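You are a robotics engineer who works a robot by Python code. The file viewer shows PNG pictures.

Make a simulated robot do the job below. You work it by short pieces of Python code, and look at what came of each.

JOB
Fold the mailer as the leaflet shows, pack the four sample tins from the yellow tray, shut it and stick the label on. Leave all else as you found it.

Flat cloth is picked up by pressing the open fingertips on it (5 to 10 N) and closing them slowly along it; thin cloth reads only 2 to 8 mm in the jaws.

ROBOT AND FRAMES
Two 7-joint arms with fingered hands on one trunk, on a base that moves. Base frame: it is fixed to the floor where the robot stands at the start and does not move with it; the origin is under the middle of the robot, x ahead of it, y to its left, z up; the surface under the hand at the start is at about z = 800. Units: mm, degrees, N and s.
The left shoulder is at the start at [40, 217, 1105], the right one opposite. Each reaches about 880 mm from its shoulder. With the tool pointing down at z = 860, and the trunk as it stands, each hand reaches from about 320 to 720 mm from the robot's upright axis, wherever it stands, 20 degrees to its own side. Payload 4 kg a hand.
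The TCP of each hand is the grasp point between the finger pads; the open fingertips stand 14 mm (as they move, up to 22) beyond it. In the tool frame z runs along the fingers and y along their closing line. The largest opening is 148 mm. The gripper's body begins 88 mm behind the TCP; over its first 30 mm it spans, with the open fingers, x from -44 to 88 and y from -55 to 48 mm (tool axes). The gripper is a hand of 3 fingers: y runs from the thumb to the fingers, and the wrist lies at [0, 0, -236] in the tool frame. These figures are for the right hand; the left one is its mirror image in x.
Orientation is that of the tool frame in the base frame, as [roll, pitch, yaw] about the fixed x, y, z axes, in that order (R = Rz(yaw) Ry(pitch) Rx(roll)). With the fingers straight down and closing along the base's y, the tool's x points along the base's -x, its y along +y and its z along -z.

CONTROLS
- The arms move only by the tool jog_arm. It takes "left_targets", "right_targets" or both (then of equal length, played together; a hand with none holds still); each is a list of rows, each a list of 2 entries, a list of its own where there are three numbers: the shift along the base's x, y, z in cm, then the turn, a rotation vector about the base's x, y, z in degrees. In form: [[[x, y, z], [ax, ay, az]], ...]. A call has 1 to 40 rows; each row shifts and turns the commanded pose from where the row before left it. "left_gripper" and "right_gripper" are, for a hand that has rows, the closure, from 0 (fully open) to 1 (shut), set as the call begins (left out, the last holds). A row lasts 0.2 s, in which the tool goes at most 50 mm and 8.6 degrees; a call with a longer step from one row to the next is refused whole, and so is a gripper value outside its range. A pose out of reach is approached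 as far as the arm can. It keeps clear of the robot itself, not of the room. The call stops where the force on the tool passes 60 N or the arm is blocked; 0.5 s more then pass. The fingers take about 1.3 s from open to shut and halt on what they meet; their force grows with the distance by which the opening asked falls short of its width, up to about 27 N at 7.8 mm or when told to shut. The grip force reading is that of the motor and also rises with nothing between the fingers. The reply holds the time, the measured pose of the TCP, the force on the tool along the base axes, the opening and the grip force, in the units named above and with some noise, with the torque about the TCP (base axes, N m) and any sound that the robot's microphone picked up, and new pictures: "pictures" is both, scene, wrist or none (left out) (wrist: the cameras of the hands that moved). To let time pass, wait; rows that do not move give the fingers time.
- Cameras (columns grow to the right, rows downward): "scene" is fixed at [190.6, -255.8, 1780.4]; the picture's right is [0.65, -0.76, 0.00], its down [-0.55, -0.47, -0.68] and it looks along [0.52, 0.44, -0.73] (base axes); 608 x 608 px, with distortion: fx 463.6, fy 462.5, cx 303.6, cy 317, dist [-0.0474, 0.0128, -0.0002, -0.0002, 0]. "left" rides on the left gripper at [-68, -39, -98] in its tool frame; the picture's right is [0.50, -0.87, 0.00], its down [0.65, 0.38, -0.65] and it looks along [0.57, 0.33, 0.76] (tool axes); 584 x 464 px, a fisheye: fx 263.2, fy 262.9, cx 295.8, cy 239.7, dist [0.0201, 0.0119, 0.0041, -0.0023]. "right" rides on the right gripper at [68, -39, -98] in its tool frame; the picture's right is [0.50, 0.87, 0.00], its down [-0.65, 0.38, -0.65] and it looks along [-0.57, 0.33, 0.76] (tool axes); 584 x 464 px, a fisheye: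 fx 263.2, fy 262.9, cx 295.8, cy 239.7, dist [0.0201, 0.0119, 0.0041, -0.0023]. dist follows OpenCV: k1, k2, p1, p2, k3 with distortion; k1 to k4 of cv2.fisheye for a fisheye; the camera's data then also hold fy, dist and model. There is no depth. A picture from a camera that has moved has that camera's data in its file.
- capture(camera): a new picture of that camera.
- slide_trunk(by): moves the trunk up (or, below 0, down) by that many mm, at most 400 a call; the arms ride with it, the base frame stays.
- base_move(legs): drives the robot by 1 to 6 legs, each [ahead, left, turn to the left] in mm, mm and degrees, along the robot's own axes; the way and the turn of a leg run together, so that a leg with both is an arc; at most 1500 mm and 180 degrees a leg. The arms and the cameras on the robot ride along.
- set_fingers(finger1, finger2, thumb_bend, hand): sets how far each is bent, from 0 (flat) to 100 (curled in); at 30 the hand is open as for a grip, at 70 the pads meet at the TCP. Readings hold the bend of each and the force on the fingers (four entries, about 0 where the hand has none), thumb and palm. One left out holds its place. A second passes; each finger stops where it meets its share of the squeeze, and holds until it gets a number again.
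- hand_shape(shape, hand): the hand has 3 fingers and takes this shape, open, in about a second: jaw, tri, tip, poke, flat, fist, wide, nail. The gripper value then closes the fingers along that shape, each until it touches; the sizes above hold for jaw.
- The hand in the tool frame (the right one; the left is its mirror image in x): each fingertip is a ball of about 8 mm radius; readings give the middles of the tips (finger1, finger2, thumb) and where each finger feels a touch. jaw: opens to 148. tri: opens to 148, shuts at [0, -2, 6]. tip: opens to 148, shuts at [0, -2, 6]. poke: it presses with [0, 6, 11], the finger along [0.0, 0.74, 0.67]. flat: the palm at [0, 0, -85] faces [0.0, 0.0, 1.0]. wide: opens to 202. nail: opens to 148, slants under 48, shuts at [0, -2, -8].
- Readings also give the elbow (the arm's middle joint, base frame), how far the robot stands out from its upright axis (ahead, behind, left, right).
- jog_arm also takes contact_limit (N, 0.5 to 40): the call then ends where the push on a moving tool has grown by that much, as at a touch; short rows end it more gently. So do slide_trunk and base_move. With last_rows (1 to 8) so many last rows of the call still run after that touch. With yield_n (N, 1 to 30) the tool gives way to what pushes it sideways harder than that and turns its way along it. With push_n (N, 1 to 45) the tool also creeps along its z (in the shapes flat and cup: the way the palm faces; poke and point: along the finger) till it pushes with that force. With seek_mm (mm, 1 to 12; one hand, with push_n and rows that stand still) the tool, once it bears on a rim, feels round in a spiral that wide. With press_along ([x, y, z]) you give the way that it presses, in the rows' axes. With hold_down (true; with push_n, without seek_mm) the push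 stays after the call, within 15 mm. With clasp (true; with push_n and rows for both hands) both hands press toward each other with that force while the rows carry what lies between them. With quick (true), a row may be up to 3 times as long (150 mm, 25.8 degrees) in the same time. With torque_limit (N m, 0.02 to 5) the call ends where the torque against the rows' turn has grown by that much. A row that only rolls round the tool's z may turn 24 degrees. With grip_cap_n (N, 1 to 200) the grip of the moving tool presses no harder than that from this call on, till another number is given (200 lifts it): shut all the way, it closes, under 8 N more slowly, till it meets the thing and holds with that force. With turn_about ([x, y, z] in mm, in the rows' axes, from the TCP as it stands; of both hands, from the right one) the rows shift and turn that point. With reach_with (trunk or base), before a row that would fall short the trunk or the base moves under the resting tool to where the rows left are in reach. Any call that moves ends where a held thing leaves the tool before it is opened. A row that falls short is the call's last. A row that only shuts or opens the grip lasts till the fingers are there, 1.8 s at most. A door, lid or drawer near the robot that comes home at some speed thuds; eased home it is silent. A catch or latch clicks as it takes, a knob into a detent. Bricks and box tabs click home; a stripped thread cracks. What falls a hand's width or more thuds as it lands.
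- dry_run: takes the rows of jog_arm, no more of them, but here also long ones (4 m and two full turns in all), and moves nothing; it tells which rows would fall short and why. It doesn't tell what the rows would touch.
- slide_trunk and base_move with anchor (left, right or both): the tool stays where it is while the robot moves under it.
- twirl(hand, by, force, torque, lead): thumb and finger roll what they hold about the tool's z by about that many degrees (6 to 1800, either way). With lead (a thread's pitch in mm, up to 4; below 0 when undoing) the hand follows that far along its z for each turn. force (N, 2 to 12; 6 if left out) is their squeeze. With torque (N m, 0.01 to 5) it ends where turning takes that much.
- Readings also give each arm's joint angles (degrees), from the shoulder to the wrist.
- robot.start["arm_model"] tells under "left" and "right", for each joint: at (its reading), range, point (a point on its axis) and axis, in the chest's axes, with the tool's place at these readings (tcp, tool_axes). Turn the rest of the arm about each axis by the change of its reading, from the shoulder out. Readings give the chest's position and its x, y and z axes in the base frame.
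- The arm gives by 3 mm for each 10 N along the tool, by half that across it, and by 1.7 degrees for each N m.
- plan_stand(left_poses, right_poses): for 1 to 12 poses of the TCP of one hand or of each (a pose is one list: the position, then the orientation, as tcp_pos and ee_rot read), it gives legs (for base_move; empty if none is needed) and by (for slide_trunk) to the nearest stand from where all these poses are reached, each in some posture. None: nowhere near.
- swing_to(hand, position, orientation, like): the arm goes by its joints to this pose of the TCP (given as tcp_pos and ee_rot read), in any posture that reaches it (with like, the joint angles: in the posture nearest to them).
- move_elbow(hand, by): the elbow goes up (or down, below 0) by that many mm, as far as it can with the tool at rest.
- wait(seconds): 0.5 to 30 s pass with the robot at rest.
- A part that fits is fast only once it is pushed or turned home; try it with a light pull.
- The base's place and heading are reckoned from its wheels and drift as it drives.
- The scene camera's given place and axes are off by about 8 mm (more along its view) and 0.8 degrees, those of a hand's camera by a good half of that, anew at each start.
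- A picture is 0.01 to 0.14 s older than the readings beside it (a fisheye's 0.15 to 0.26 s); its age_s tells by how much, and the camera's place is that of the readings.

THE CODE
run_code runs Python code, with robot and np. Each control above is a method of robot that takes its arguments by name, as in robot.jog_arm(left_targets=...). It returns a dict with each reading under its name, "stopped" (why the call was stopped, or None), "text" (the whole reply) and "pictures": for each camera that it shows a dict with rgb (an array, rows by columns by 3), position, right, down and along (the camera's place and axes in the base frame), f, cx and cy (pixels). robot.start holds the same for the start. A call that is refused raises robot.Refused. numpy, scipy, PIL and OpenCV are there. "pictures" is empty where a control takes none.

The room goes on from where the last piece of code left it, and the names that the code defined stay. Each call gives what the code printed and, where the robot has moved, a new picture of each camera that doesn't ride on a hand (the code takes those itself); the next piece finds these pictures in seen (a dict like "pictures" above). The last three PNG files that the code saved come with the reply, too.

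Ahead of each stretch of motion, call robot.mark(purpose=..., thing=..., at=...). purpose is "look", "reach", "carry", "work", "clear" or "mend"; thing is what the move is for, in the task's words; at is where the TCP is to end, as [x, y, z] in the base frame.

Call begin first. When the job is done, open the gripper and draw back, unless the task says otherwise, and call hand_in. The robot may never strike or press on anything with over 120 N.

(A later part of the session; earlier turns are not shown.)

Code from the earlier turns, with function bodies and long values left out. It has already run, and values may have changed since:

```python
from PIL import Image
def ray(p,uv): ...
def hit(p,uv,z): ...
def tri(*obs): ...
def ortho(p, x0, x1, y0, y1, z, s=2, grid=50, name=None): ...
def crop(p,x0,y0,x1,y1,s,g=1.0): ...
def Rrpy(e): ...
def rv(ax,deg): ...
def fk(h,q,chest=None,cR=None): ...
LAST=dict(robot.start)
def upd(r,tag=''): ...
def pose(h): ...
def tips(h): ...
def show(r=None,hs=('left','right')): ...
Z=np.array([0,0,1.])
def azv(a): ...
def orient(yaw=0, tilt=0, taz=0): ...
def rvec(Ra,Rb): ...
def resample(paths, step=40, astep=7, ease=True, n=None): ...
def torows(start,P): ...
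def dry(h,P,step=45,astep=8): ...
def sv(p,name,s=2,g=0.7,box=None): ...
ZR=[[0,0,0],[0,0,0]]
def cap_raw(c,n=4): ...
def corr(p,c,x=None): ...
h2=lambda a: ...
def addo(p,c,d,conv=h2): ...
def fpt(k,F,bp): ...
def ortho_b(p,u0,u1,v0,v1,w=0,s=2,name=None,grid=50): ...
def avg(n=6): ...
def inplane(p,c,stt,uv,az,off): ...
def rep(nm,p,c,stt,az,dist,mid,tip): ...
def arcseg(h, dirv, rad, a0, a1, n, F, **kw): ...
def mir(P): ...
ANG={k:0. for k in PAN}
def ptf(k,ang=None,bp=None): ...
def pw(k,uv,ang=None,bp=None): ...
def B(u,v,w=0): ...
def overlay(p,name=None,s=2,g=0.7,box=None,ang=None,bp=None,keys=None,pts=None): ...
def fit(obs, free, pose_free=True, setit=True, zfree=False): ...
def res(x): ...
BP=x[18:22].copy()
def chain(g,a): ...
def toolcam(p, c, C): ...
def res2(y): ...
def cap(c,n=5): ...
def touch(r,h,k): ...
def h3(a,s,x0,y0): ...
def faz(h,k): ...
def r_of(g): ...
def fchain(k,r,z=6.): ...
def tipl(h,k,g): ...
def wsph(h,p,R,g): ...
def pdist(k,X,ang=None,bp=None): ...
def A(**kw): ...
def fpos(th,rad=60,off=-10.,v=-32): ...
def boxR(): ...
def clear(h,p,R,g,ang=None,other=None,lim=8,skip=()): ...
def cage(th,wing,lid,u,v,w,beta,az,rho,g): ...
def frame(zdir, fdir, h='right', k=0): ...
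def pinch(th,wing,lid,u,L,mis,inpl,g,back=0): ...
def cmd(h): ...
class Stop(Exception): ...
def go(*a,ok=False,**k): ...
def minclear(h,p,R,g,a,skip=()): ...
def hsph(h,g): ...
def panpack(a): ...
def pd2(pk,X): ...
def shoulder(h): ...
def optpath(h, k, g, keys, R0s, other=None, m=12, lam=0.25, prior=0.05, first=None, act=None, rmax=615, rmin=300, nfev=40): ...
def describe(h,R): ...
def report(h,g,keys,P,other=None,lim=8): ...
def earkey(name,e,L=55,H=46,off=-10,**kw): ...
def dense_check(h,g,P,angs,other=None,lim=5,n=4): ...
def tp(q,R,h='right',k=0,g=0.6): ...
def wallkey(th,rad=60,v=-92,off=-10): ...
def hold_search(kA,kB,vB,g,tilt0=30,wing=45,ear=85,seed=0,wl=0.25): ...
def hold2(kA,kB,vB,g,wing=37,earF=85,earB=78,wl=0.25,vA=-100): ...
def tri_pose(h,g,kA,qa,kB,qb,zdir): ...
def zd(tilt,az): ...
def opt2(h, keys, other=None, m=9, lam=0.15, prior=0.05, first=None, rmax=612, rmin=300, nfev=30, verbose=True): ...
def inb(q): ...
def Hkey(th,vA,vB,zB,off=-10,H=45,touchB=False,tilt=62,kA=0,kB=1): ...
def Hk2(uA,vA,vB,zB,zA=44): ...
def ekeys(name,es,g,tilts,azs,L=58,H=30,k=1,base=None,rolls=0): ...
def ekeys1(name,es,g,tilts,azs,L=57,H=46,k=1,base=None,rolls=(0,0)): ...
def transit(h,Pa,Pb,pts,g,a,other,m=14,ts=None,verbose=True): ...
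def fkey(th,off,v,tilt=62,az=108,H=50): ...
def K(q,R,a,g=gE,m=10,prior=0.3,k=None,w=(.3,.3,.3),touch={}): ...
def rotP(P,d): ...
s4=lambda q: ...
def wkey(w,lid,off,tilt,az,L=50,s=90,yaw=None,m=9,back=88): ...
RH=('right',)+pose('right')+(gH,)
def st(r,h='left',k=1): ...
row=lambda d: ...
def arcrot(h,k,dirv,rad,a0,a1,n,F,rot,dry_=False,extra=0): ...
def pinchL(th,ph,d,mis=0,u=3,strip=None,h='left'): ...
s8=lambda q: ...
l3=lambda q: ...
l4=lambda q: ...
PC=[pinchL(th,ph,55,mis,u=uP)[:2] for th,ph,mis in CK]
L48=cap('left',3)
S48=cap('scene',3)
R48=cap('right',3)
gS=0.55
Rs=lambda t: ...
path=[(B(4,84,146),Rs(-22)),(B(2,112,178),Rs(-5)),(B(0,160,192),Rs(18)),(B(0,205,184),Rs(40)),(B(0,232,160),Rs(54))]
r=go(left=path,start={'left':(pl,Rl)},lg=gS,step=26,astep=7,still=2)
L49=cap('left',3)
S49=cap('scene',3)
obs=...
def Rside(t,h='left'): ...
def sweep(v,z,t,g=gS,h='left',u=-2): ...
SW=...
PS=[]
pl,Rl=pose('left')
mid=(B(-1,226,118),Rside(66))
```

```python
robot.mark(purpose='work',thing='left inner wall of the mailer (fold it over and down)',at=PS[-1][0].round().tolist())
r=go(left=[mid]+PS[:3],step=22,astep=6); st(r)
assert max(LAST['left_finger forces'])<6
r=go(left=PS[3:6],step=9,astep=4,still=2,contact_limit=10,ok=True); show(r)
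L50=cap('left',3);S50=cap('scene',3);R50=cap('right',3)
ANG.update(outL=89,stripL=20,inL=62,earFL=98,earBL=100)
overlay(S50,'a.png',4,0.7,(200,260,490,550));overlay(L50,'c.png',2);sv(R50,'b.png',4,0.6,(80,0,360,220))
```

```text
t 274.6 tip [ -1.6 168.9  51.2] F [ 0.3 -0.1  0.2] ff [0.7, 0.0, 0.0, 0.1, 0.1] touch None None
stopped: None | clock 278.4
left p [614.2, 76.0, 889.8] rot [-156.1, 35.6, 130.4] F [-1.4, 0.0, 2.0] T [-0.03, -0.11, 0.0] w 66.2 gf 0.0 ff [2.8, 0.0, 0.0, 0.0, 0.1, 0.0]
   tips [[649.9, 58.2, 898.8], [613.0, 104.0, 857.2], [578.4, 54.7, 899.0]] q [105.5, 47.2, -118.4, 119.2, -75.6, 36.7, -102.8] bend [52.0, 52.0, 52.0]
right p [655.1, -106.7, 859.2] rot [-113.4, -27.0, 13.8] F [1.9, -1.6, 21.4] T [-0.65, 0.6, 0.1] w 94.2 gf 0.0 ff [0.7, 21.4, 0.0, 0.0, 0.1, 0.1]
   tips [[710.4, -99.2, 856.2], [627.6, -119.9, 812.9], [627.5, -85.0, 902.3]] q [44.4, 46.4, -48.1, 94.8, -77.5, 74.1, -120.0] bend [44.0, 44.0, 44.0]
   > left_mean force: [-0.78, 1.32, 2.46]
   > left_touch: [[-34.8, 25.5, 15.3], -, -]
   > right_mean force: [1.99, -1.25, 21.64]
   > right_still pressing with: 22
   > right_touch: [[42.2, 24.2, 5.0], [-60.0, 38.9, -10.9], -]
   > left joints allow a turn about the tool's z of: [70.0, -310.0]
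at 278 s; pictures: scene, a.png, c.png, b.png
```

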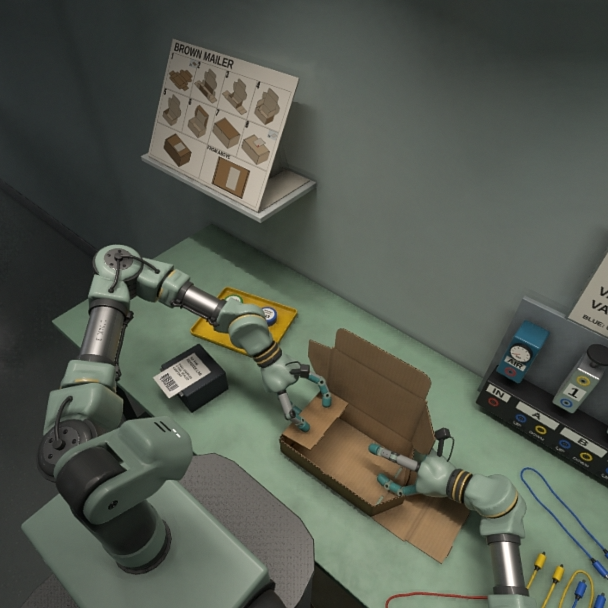

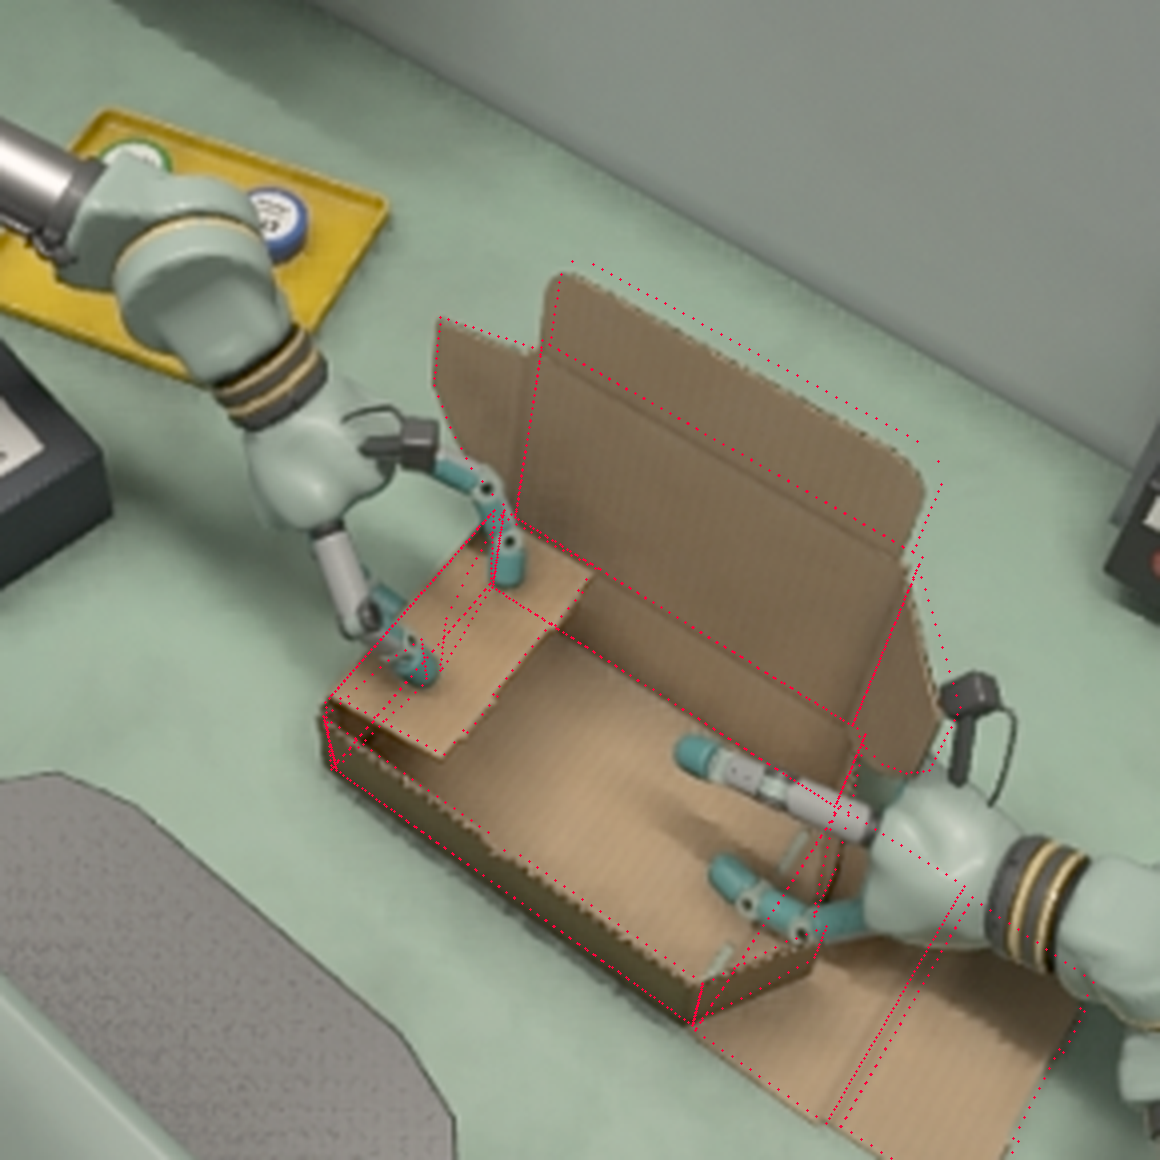

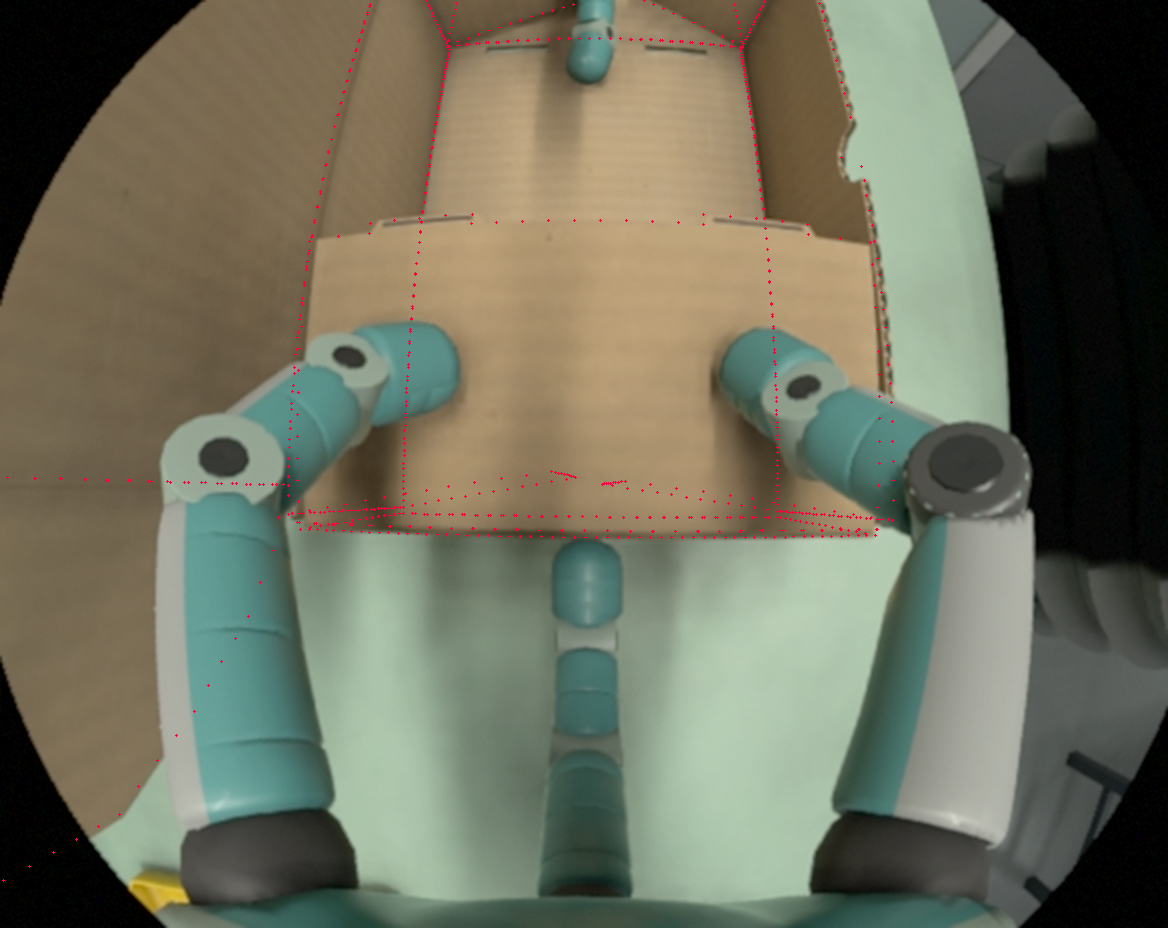

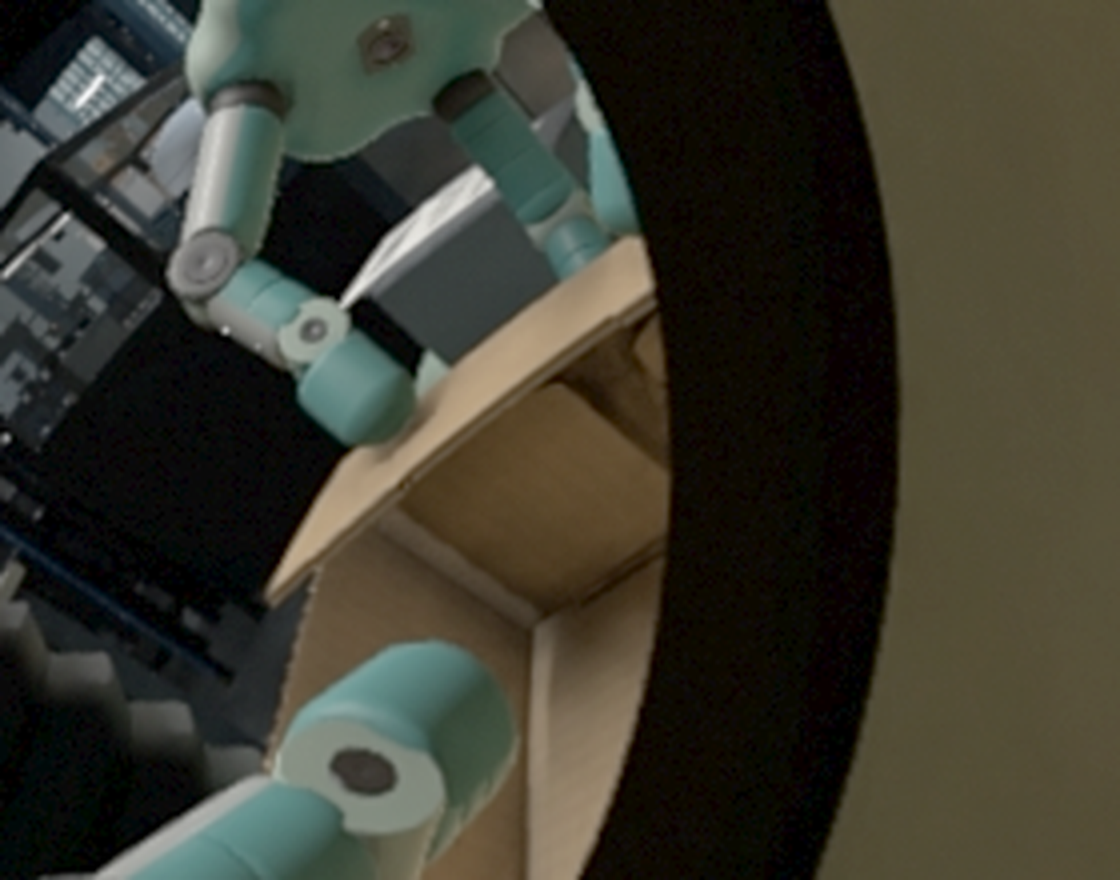

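```python
r=go(left=PS[6:],start={'left':cmd('left')},step=7,astep=3.5,still=2,contact_limit=12,ok=True); show(r)
print([inb(t).round(1) for t in tips('left')])
L51=cap('left',3);S51=cap('scene',3);R51=cap('right',3)
ANG.update(outL=89,stripL=55,inL=83,earFL=94,earBL=94)
overlay(S51,'a.png',4,0.7,(200,260,490,550));overlay(L51,'c.png',2);sv(R51,'b.png',4,0.6,(80,0,360,220))
```

```text
stopped: None | clock 281.9
left p [614.7, 58.5, 852.5] rot [-179.8, 0.2, 122.6] F [0.2, 0.3, 1.5] T [0.0, -0.03, -0.05] w 66.2 gf 0.1 ff [1.4, 0.7, 0.1, 0.0, 0.0, 0.0]
   tips [[650.5, 39.7, 846.1], [612.8, 101.0, 846.8], [579.0, 36.0, 846.5]] q [118.7, 12.8, -131.3, 110.7, -86.1, 58.9, -82.8] bend [52.0, 52.0, 52.0]
right p [654.9, -107.3, 858.9] rot [-113.3, -27.1, 13.7] F [1.1, -1.3, 20.7] T [-0.59, 0.55, 0.04] w 95.0 gf 0.1 ff [0.7, 20.4, 0.0, 0.0, 0.0, 0.0]
   tips [[710.3, -99.7, 855.1], [627.4, -118.9, 813.3], [627.3, -85.7, 902.0]] q [44.3, 46.5, -48.0, 95.0, -77.5, 74.0, -119.8] bend [44.0, 44.0, 44.0]
   > left_mean force: [-0.2, -0.14, 1.73]
   > left_touch: [[-33.2, 23.8, 14.9], [30.7, 17.6, 5.6], -]
   > right_mean force: [1.53, -0.74, 21.25]
   > right_still pressing with: 22
   > right_touch: [[42.1, 24.4, 5.6], [-59.2, 39.1, -10.2], -]
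   > left joints allow a turn about the tool's z of: [80.0, -260.0]
[array([32.8, 67.5, 44.1]), array([ -2.1, 130.5,  44.8]), array([-38.7,  67. ,  44.5])]
at 282 s; pictures: scene, a.png, c.png, b.png
```

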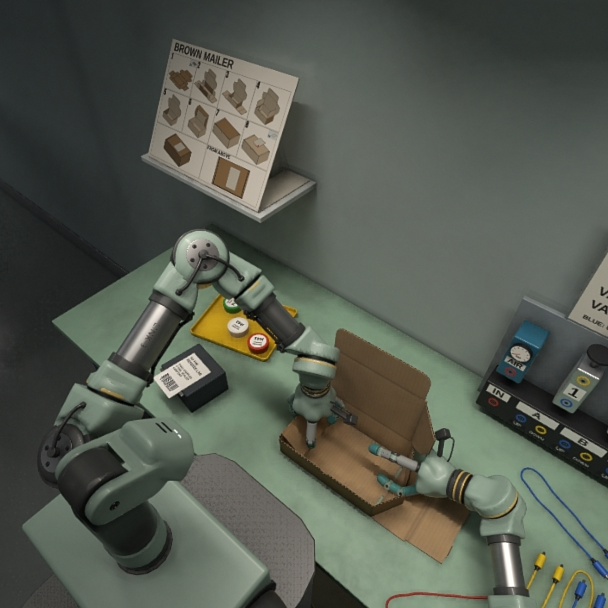

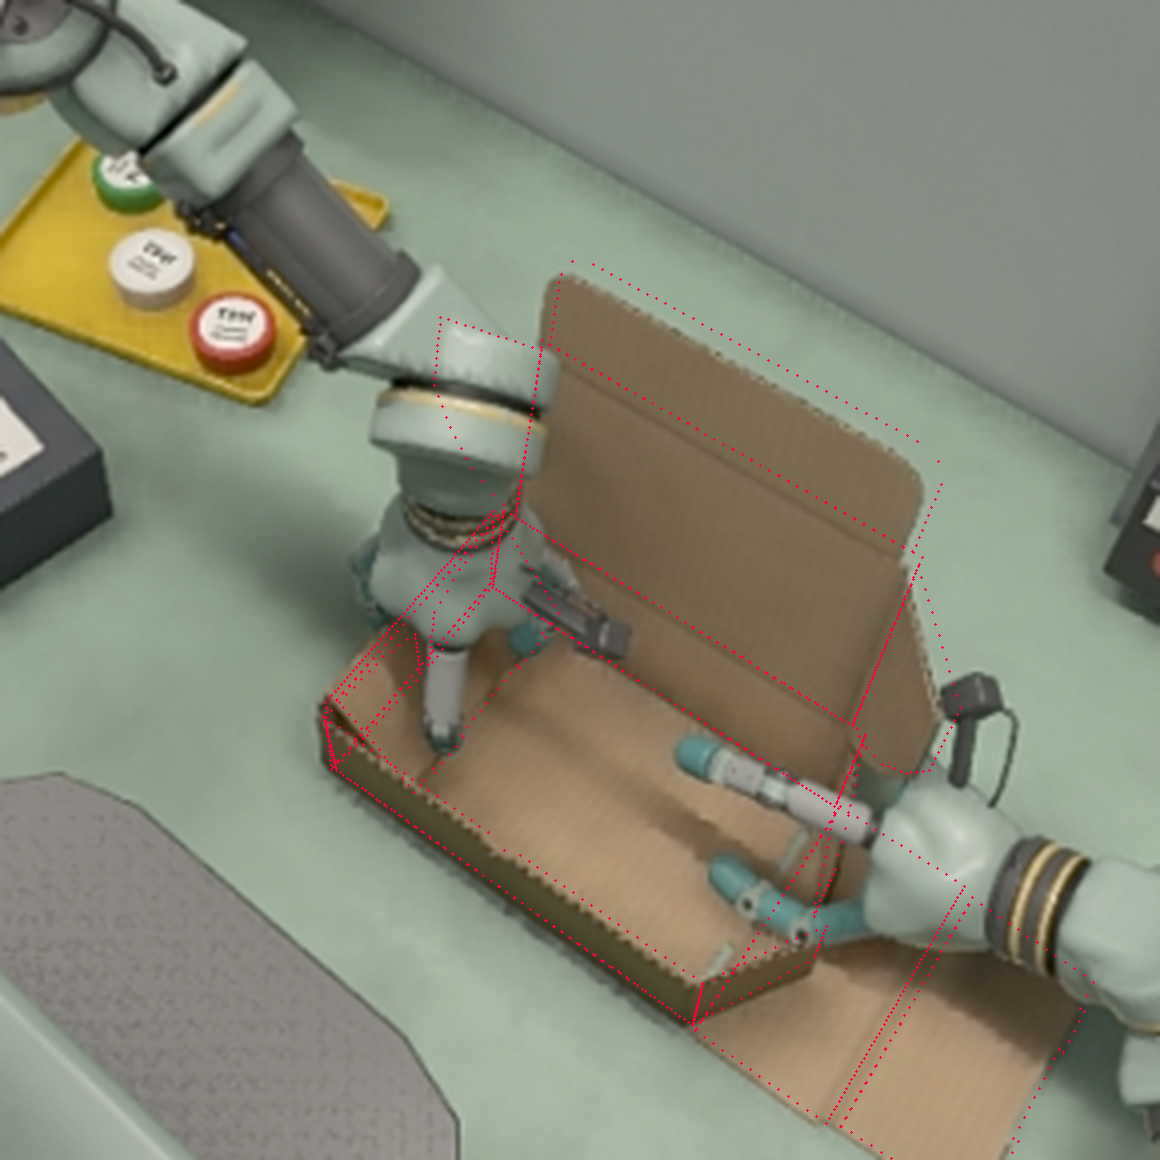

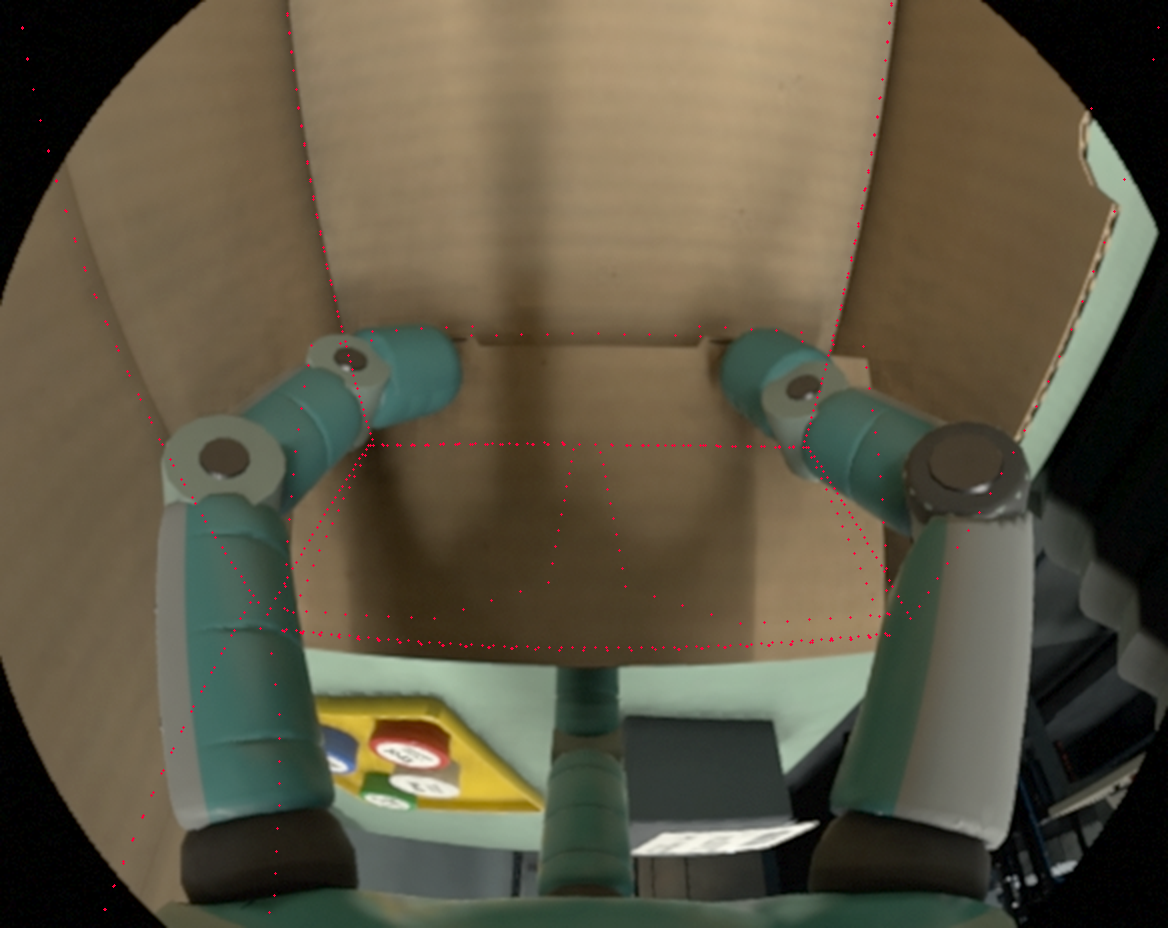

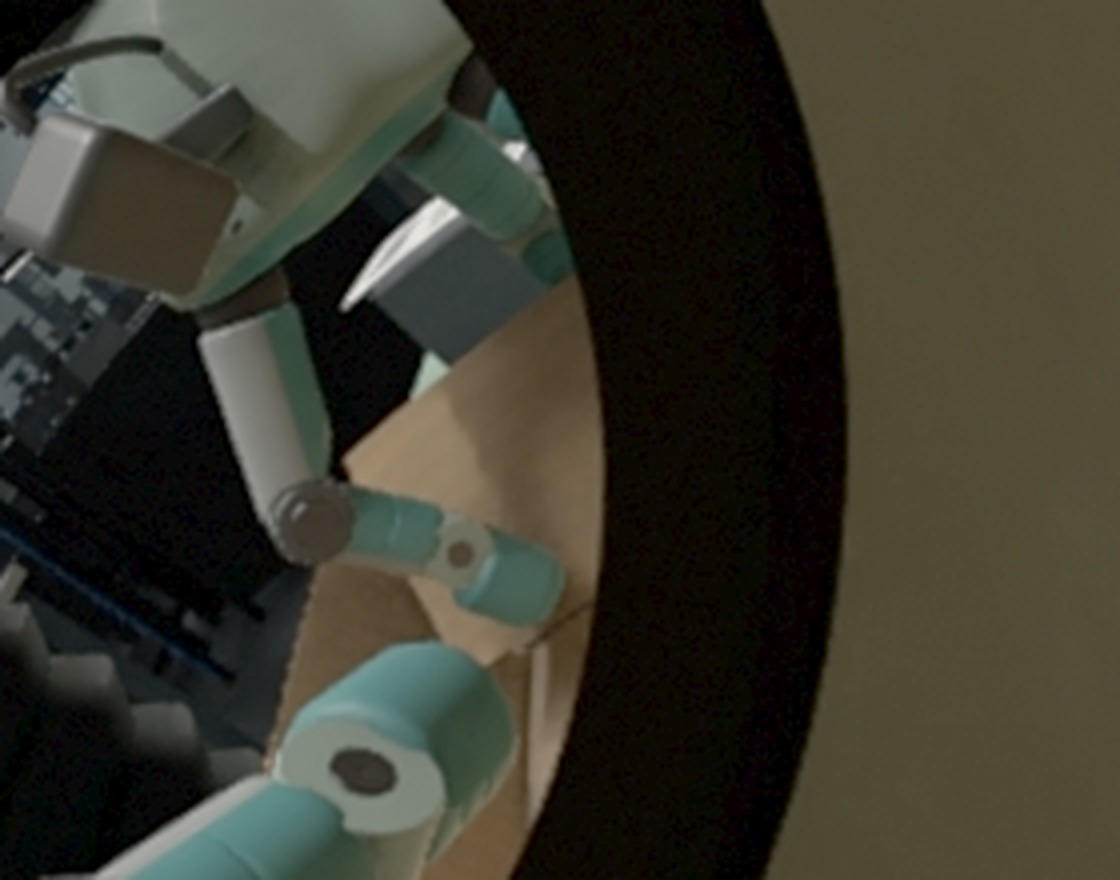

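```python
def snd(r): 
    for l in r['text'].split('\n'):
        if any(w in l.lower() for w in('sound','click','heard','thud','crack')): print('  SOUND>',l)
robot.mark(purpose='work',thing='left inner wall of the mailer (press it out against the ears)',at=B(-2,113,30).round().tolist())
for g,z in((0.66,35),(0.76,29),(0.83,26)):
    P=sweep(130.5,z,0,g)
    r=go(left=[P],start={'left':cmd('left')},lg=g,n=2,ease=False,grip_cap_n=14); snd(r)
    print(g,[inb(t).round(1).tolist() for t in tips('left')],LAST['left_finger forces'],LAST['left_force'])
    if max(LAST['left_finger forces'])>14: break
L52=cap('left',3);S52=cap('scene',3);R52=cap('right',3)
ANG.update(outL=89,stripL=65,inL=110,earFL=90,earBL=90)
overlay(S52,'a.png',4,0.7,(200,260,490,550));overlay(L52,'c.png',2,g=0.55);sv(R52,'b.png',4,0.6,(80,0,360,220))
```

```text
0.66 [[17.4, 83.9, 37.9], [-2.6, 128.8, 37.5], [-23.8, 85.2, 38.0]] [2.1, 6.1, 0.0, 0.0, 0.8, 0.1] [0.9, 3.0, 0.3]
0.76 [[7.8, 94.1, 37.1], [-2.9, 129.8, 34.3], [-16.1, 96.0, 34.8]] [4.2, 10.2, 0.0, 0.0, 3.5, 0.0] [0.0, 2.9, 9.6]
0.83 [[6.5, 98.6, 32.7], [-1.9, 129.6, 30.2], [-14.7, 99.6, 31.2]] [3.7, 6.8, 0.0, 0.0, 5.4, 0.1] [-1.5, -2.2, 1.2]
at 286 s; pictures: scene, a.png, c.png, b.png
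```

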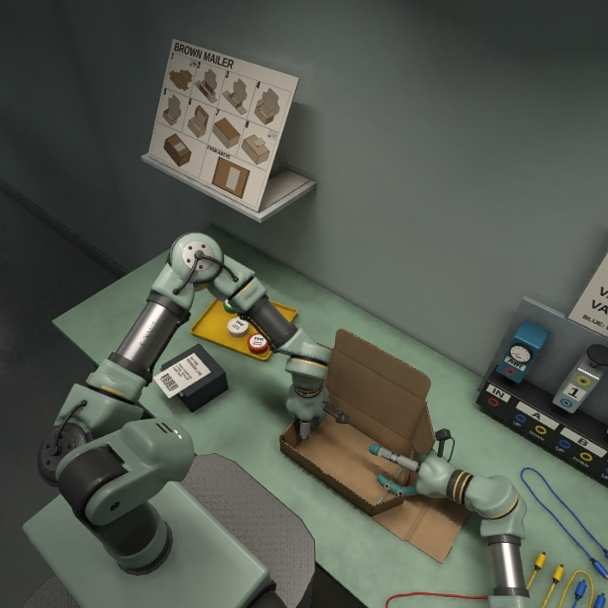

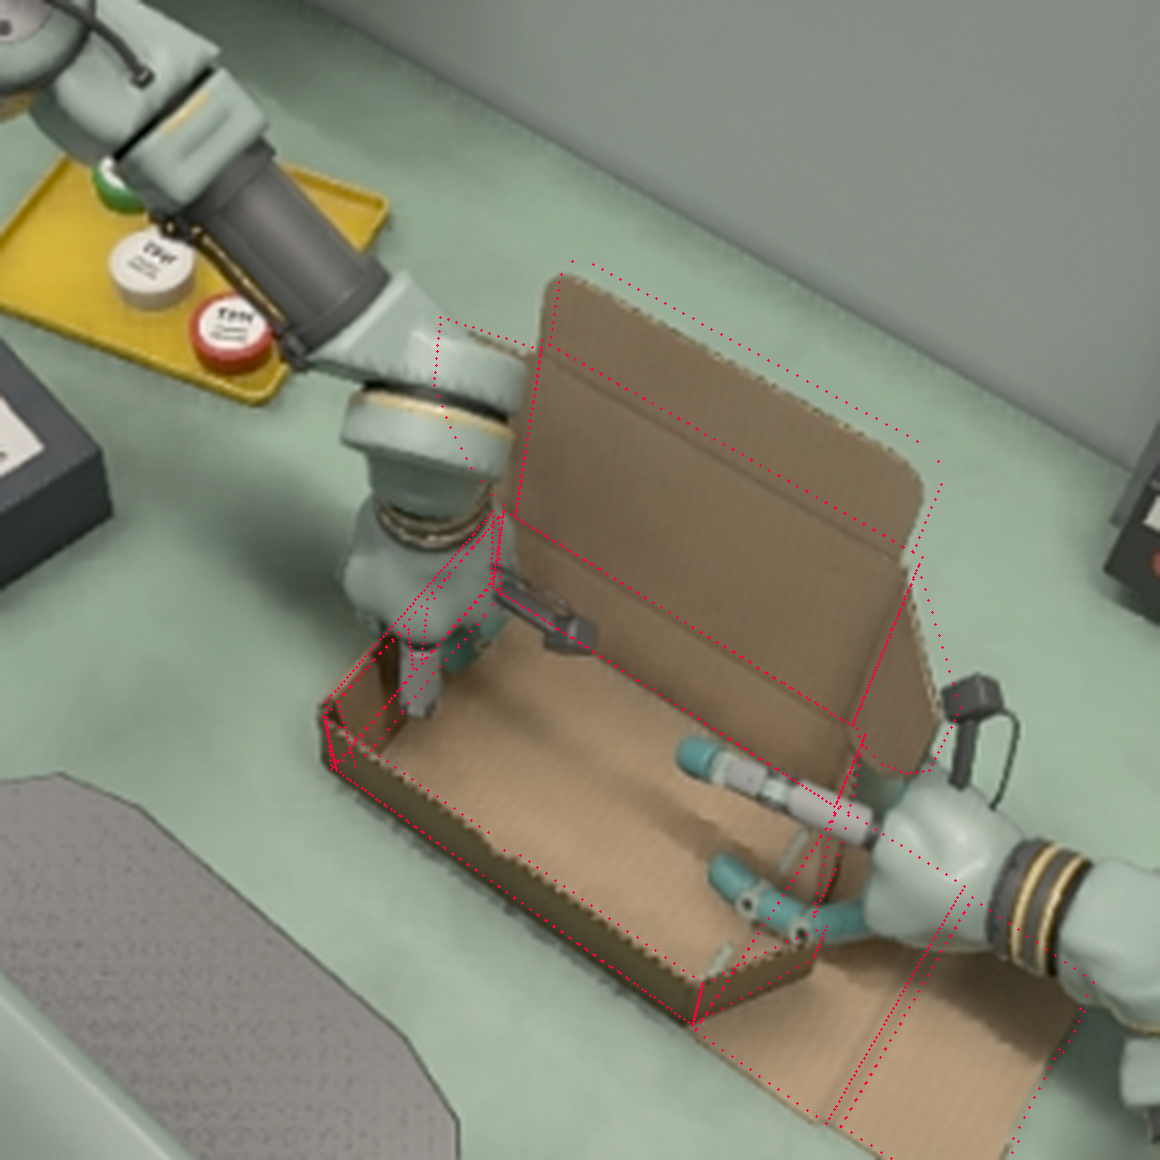

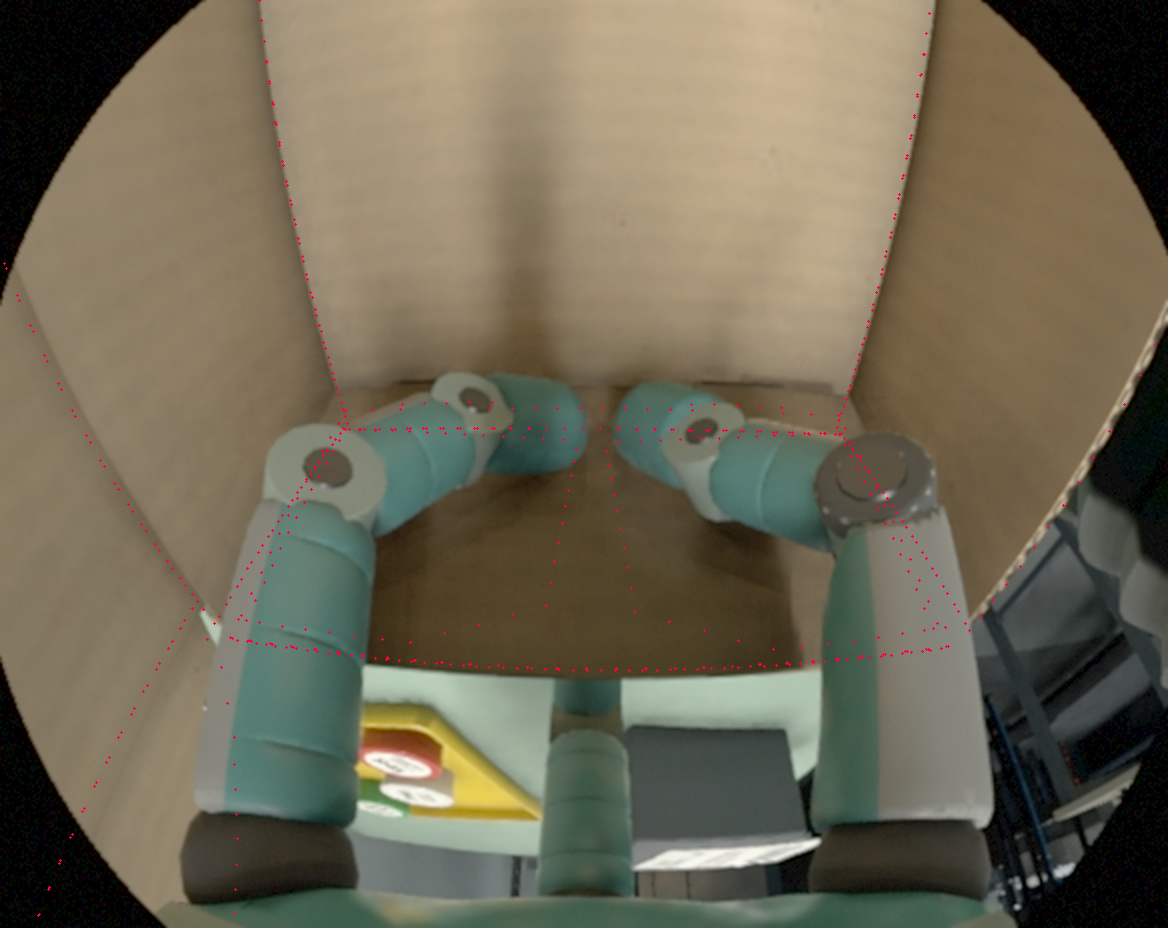

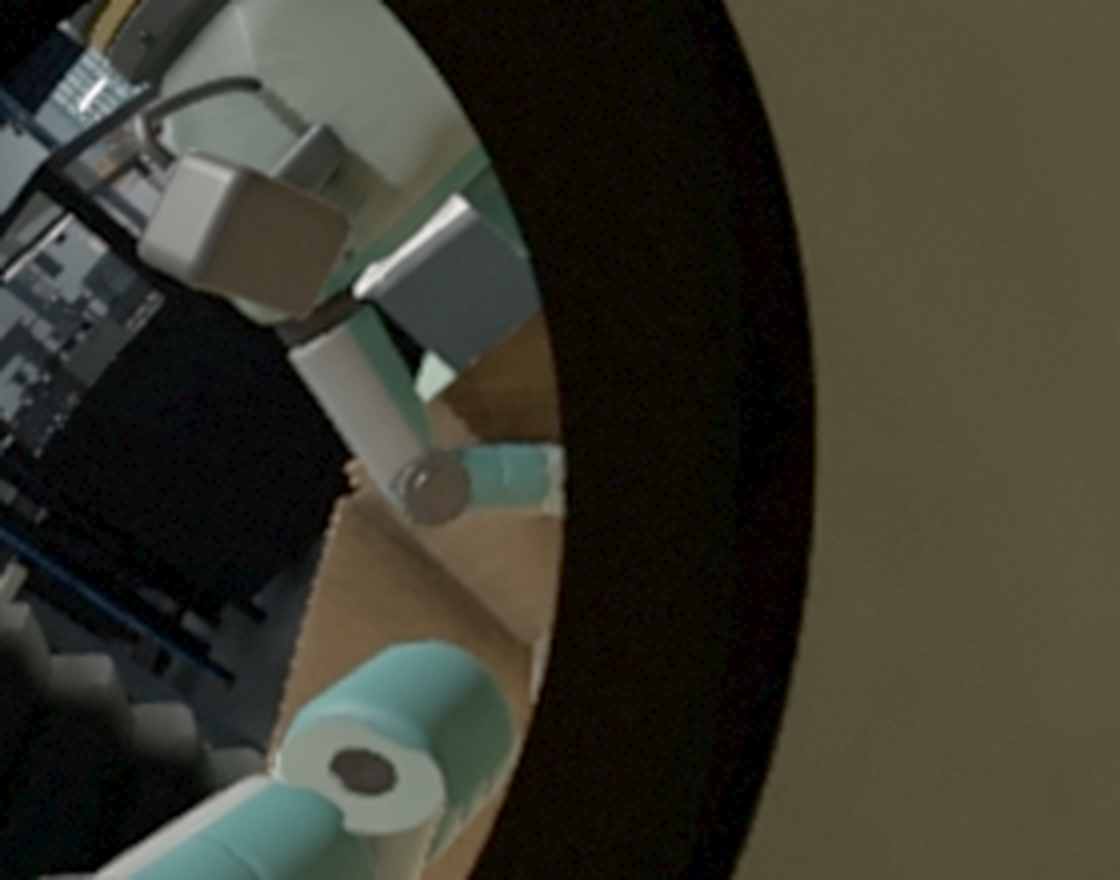

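```python
P=(B(-2,114.5,34),Rside(0))
r=go(left=[P],start={'left':cmd('left')},lg=1.0,n=2,ease=False,grip_cap_n=22,still=3); snd(r); show(r,('left',))
print([inb(t).round(1).tolist() for t in tips('left')])
L53=cap('left',3)
robot.mark(purpose='work',thing='left inner wall of the mailer (press its top down)',at=B(-2,114.5,30).round().tolist())
r=upd(robot.jog_arm(left_targets=[ZR]*6,push_n=14)); snd(r); show(r,('left',))
print([inb(t).round(1).tolist() for t in tips('left')])
L54=cap('left',3);R54=cap('right',3)
ANG.update(outL=90,stripL=88,inL=92)
overlay(L53,'a.png',2,g=0.55);overlay(L54,'c.png',2,g=0.55);sv(R54,'b.png',4,0.6,(80,0,360,220))
```

```text
stopped: None | clock 287.1
left p [614.4, 83.7, 836.9] rot [-179.9, -0.1, 122.4] F [-2.0, 0.2, 0.4] T [0.0, -0.05, 0.05] w 21.4 gf 21.4 ff [12.4, 16.4, 0.1, 0.0, 14.9, 0.1]
   tips [[616.8, 78.0, 837.7], [614.6, 99.0, 834.6], [604.9, 78.1, 835.3]] q [115.4, 17.3, -130.1, 112.5, -92.5, 61.7, -82.7] bend [73.0, 68.0, 66.0]
   > left_mean force: [-0.5, -0.9, -0.07]
   > left_touch: [[-2.0, -1.0, 1.4], [9.6, 4.8, 3.4], [2.0, -7.4, 1.6]]
   > right_mean force: [1.63, -0.67, 21.18]
   > right_still pressing with: 22
   > right_touch: [[41.9, 22.9, 5.5], [-59.7, 39.1, -9.8], -]
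   > left joints allow a turn about the tool's z of: [80.0, -260.0]
[[1.0, 107.3, 35.7], [-0.3, 128.4, 32.6], [-10.9, 107.9, 33.3]]
stopped: None | clock 288.6
left p [612.9, 84.9, 831.6] rot [179.9, -0.1, 122.6] F [-3.7, 3.8, 14.8] T [0.09, 0.04, 0.06] w 21.9 gf 21.6 ff [0.0, 19.7, 0.1, 0.0, 0.1, 0.0]
   tips [[614.5, 80.0, 832.9], [613.0, 99.1, 831.1], [604.6, 79.3, 830.0]] q [114.8, 17.1, -130.4, 112.2, -93.2, 61.5, -82.1] bend [74.0, 69.0, 66.0]
   > left_mean force: [-2.39, 2.02, 10.32]
   > left_touch: [-, [8.2, 4.8, 0.9], -]
   > right_mean force: [2.85, 0.43, 21.47]
   > right_still pressing with: 22
   > right_touch: [[42.4, 23.6, 6.2], [-60.4, 39.7, -11.1], -]
   > left joints allow a turn about the tool's z of: [90.0, -260.0]
[[-1.3, 109.4, 30.9], [-2.0, 128.5, 29.1], [-11.2, 109.2, 28.0]]
at 289 s; pictures: scene, a.png, c.png, b.png
```

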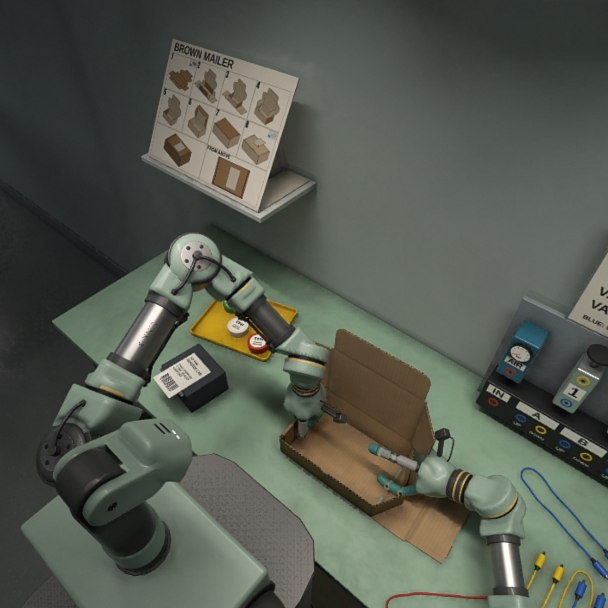

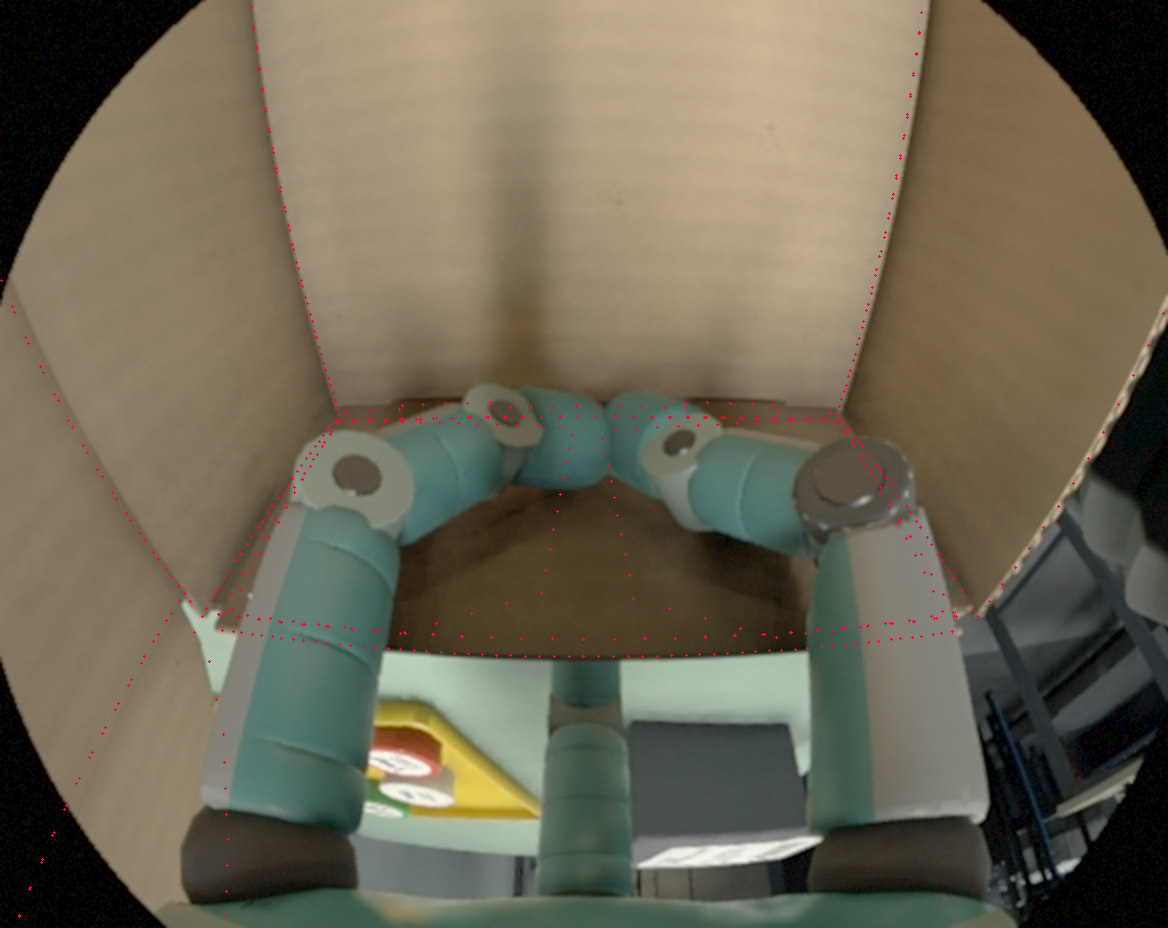

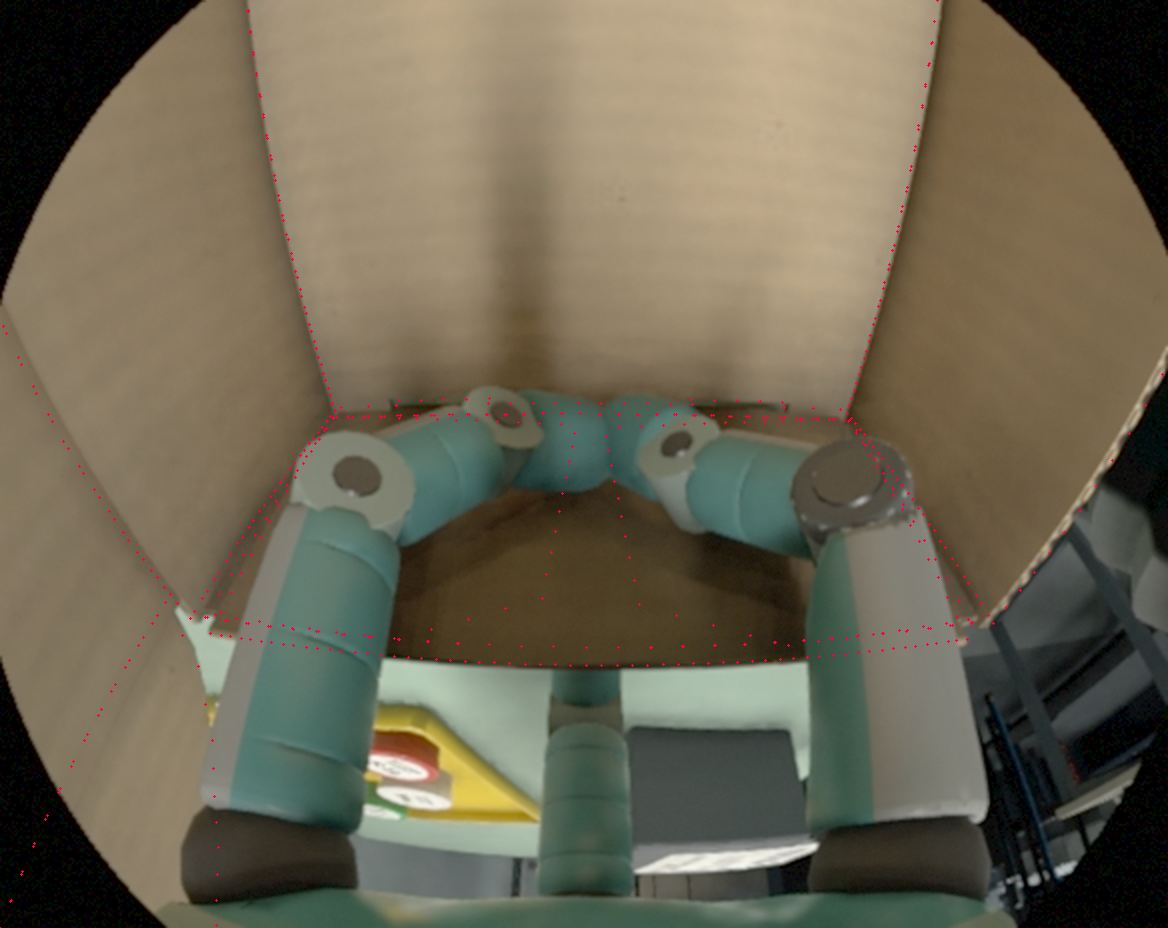

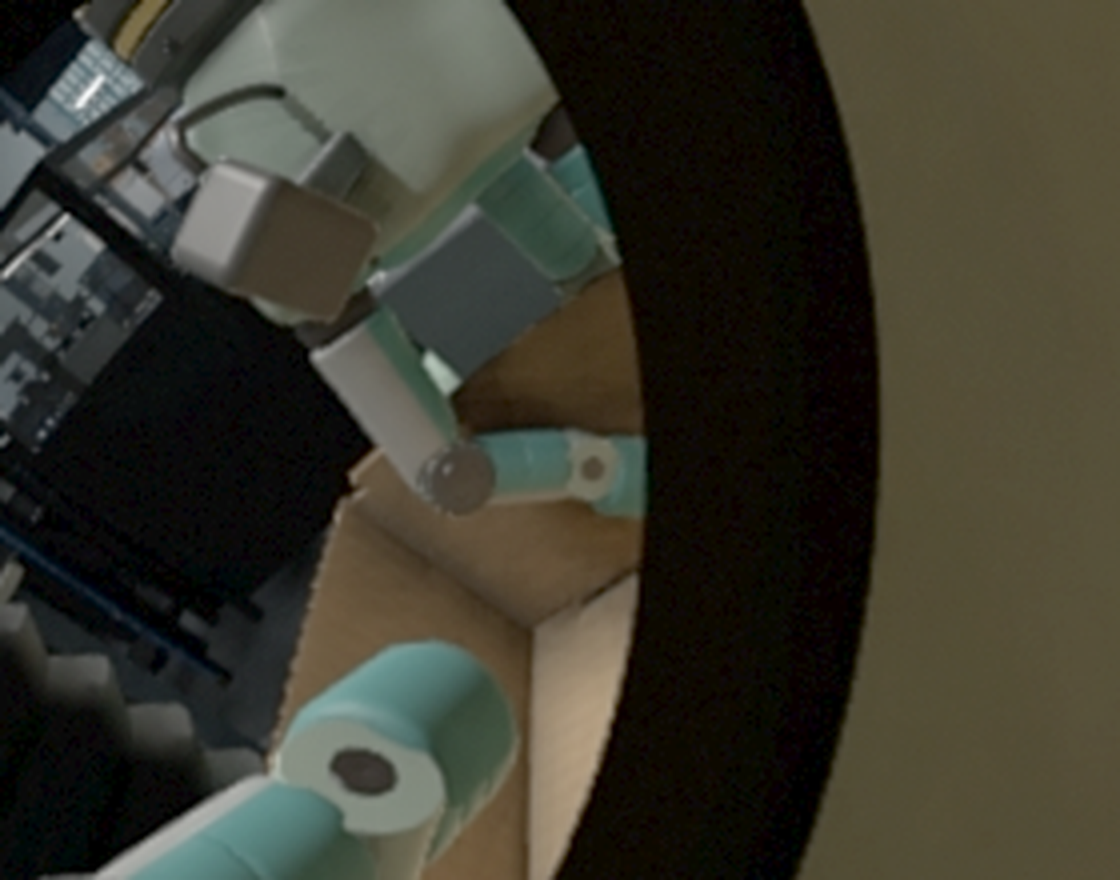

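```python
print(r['text'][-900:])
L54=cap('left',8);R54=cap('right',8)
im=np.vstack([crop(L54,150,175,270,225,8,0.55),crop(L54,320,175,440,225,8,0.55),crop(L53,320,175,440,225,8,0.55)])
Image.fromarray(im).save('a.png')
im=np.hstack([crop(L54,70,280,140,340,8,0.6),crop(L54,450,280,520,340,8,0.6)]); Image.fromarray(im).save('c.png')
sv(R54,'b.png',10,0.6,(150,90,250,190))
```

```text
pos: [655.5, -106.8, 858.8]
right_ee_rot: [-113.3, -27.3, 13.6]
right_force: [3.0, 0.5, 21.0]
right_mean force: [2.85, 0.43, 21.47]
right_still pressing with: 22
right_wrist_torque: [-0.61, 0.56, 0.1]
right_grip_width: 94.9
right_finger_force: 0.1
right_shape: jaw
right_bend: [44.0, 44.0, 44.0]
right_finger forces: [0.7, 21.3, 0.0, 0.1, 0.1, 0.0]
right_fingertips: [[47.8, 28.7, 6.1], [-47.9, 28.2, 5.7], [0.3, -55.2, 6.2]]
right_touch: [[42.4, 23.6, 6.2], [-60.4, 39.7, -11.1], -]
right_joint angles: [44.3, 46.4, -48.0, 94.8, -77.5, 74.0, -120.0]
right_elbow: [424.5, -465.1, 919.1]
left joints allow a turn about the tool's z of: [90.0, -260.0]
trunk travel left (down, up): [-271.0, 235.0]
robot x, y, heading: [182.4, -3.9, -0.2]
stands out: [557.0, 276.0, 373.0, 547.0]
chest position: [182.7, -0.6, 1100.5]
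chest axes: [[1.0, 0.0002, -0.0013], [-0.0002, 1.0, 0.0001], [0.0013, -0.0001, 1.0]]
at 289 s; pictures: a.png, c.png, b.png
```

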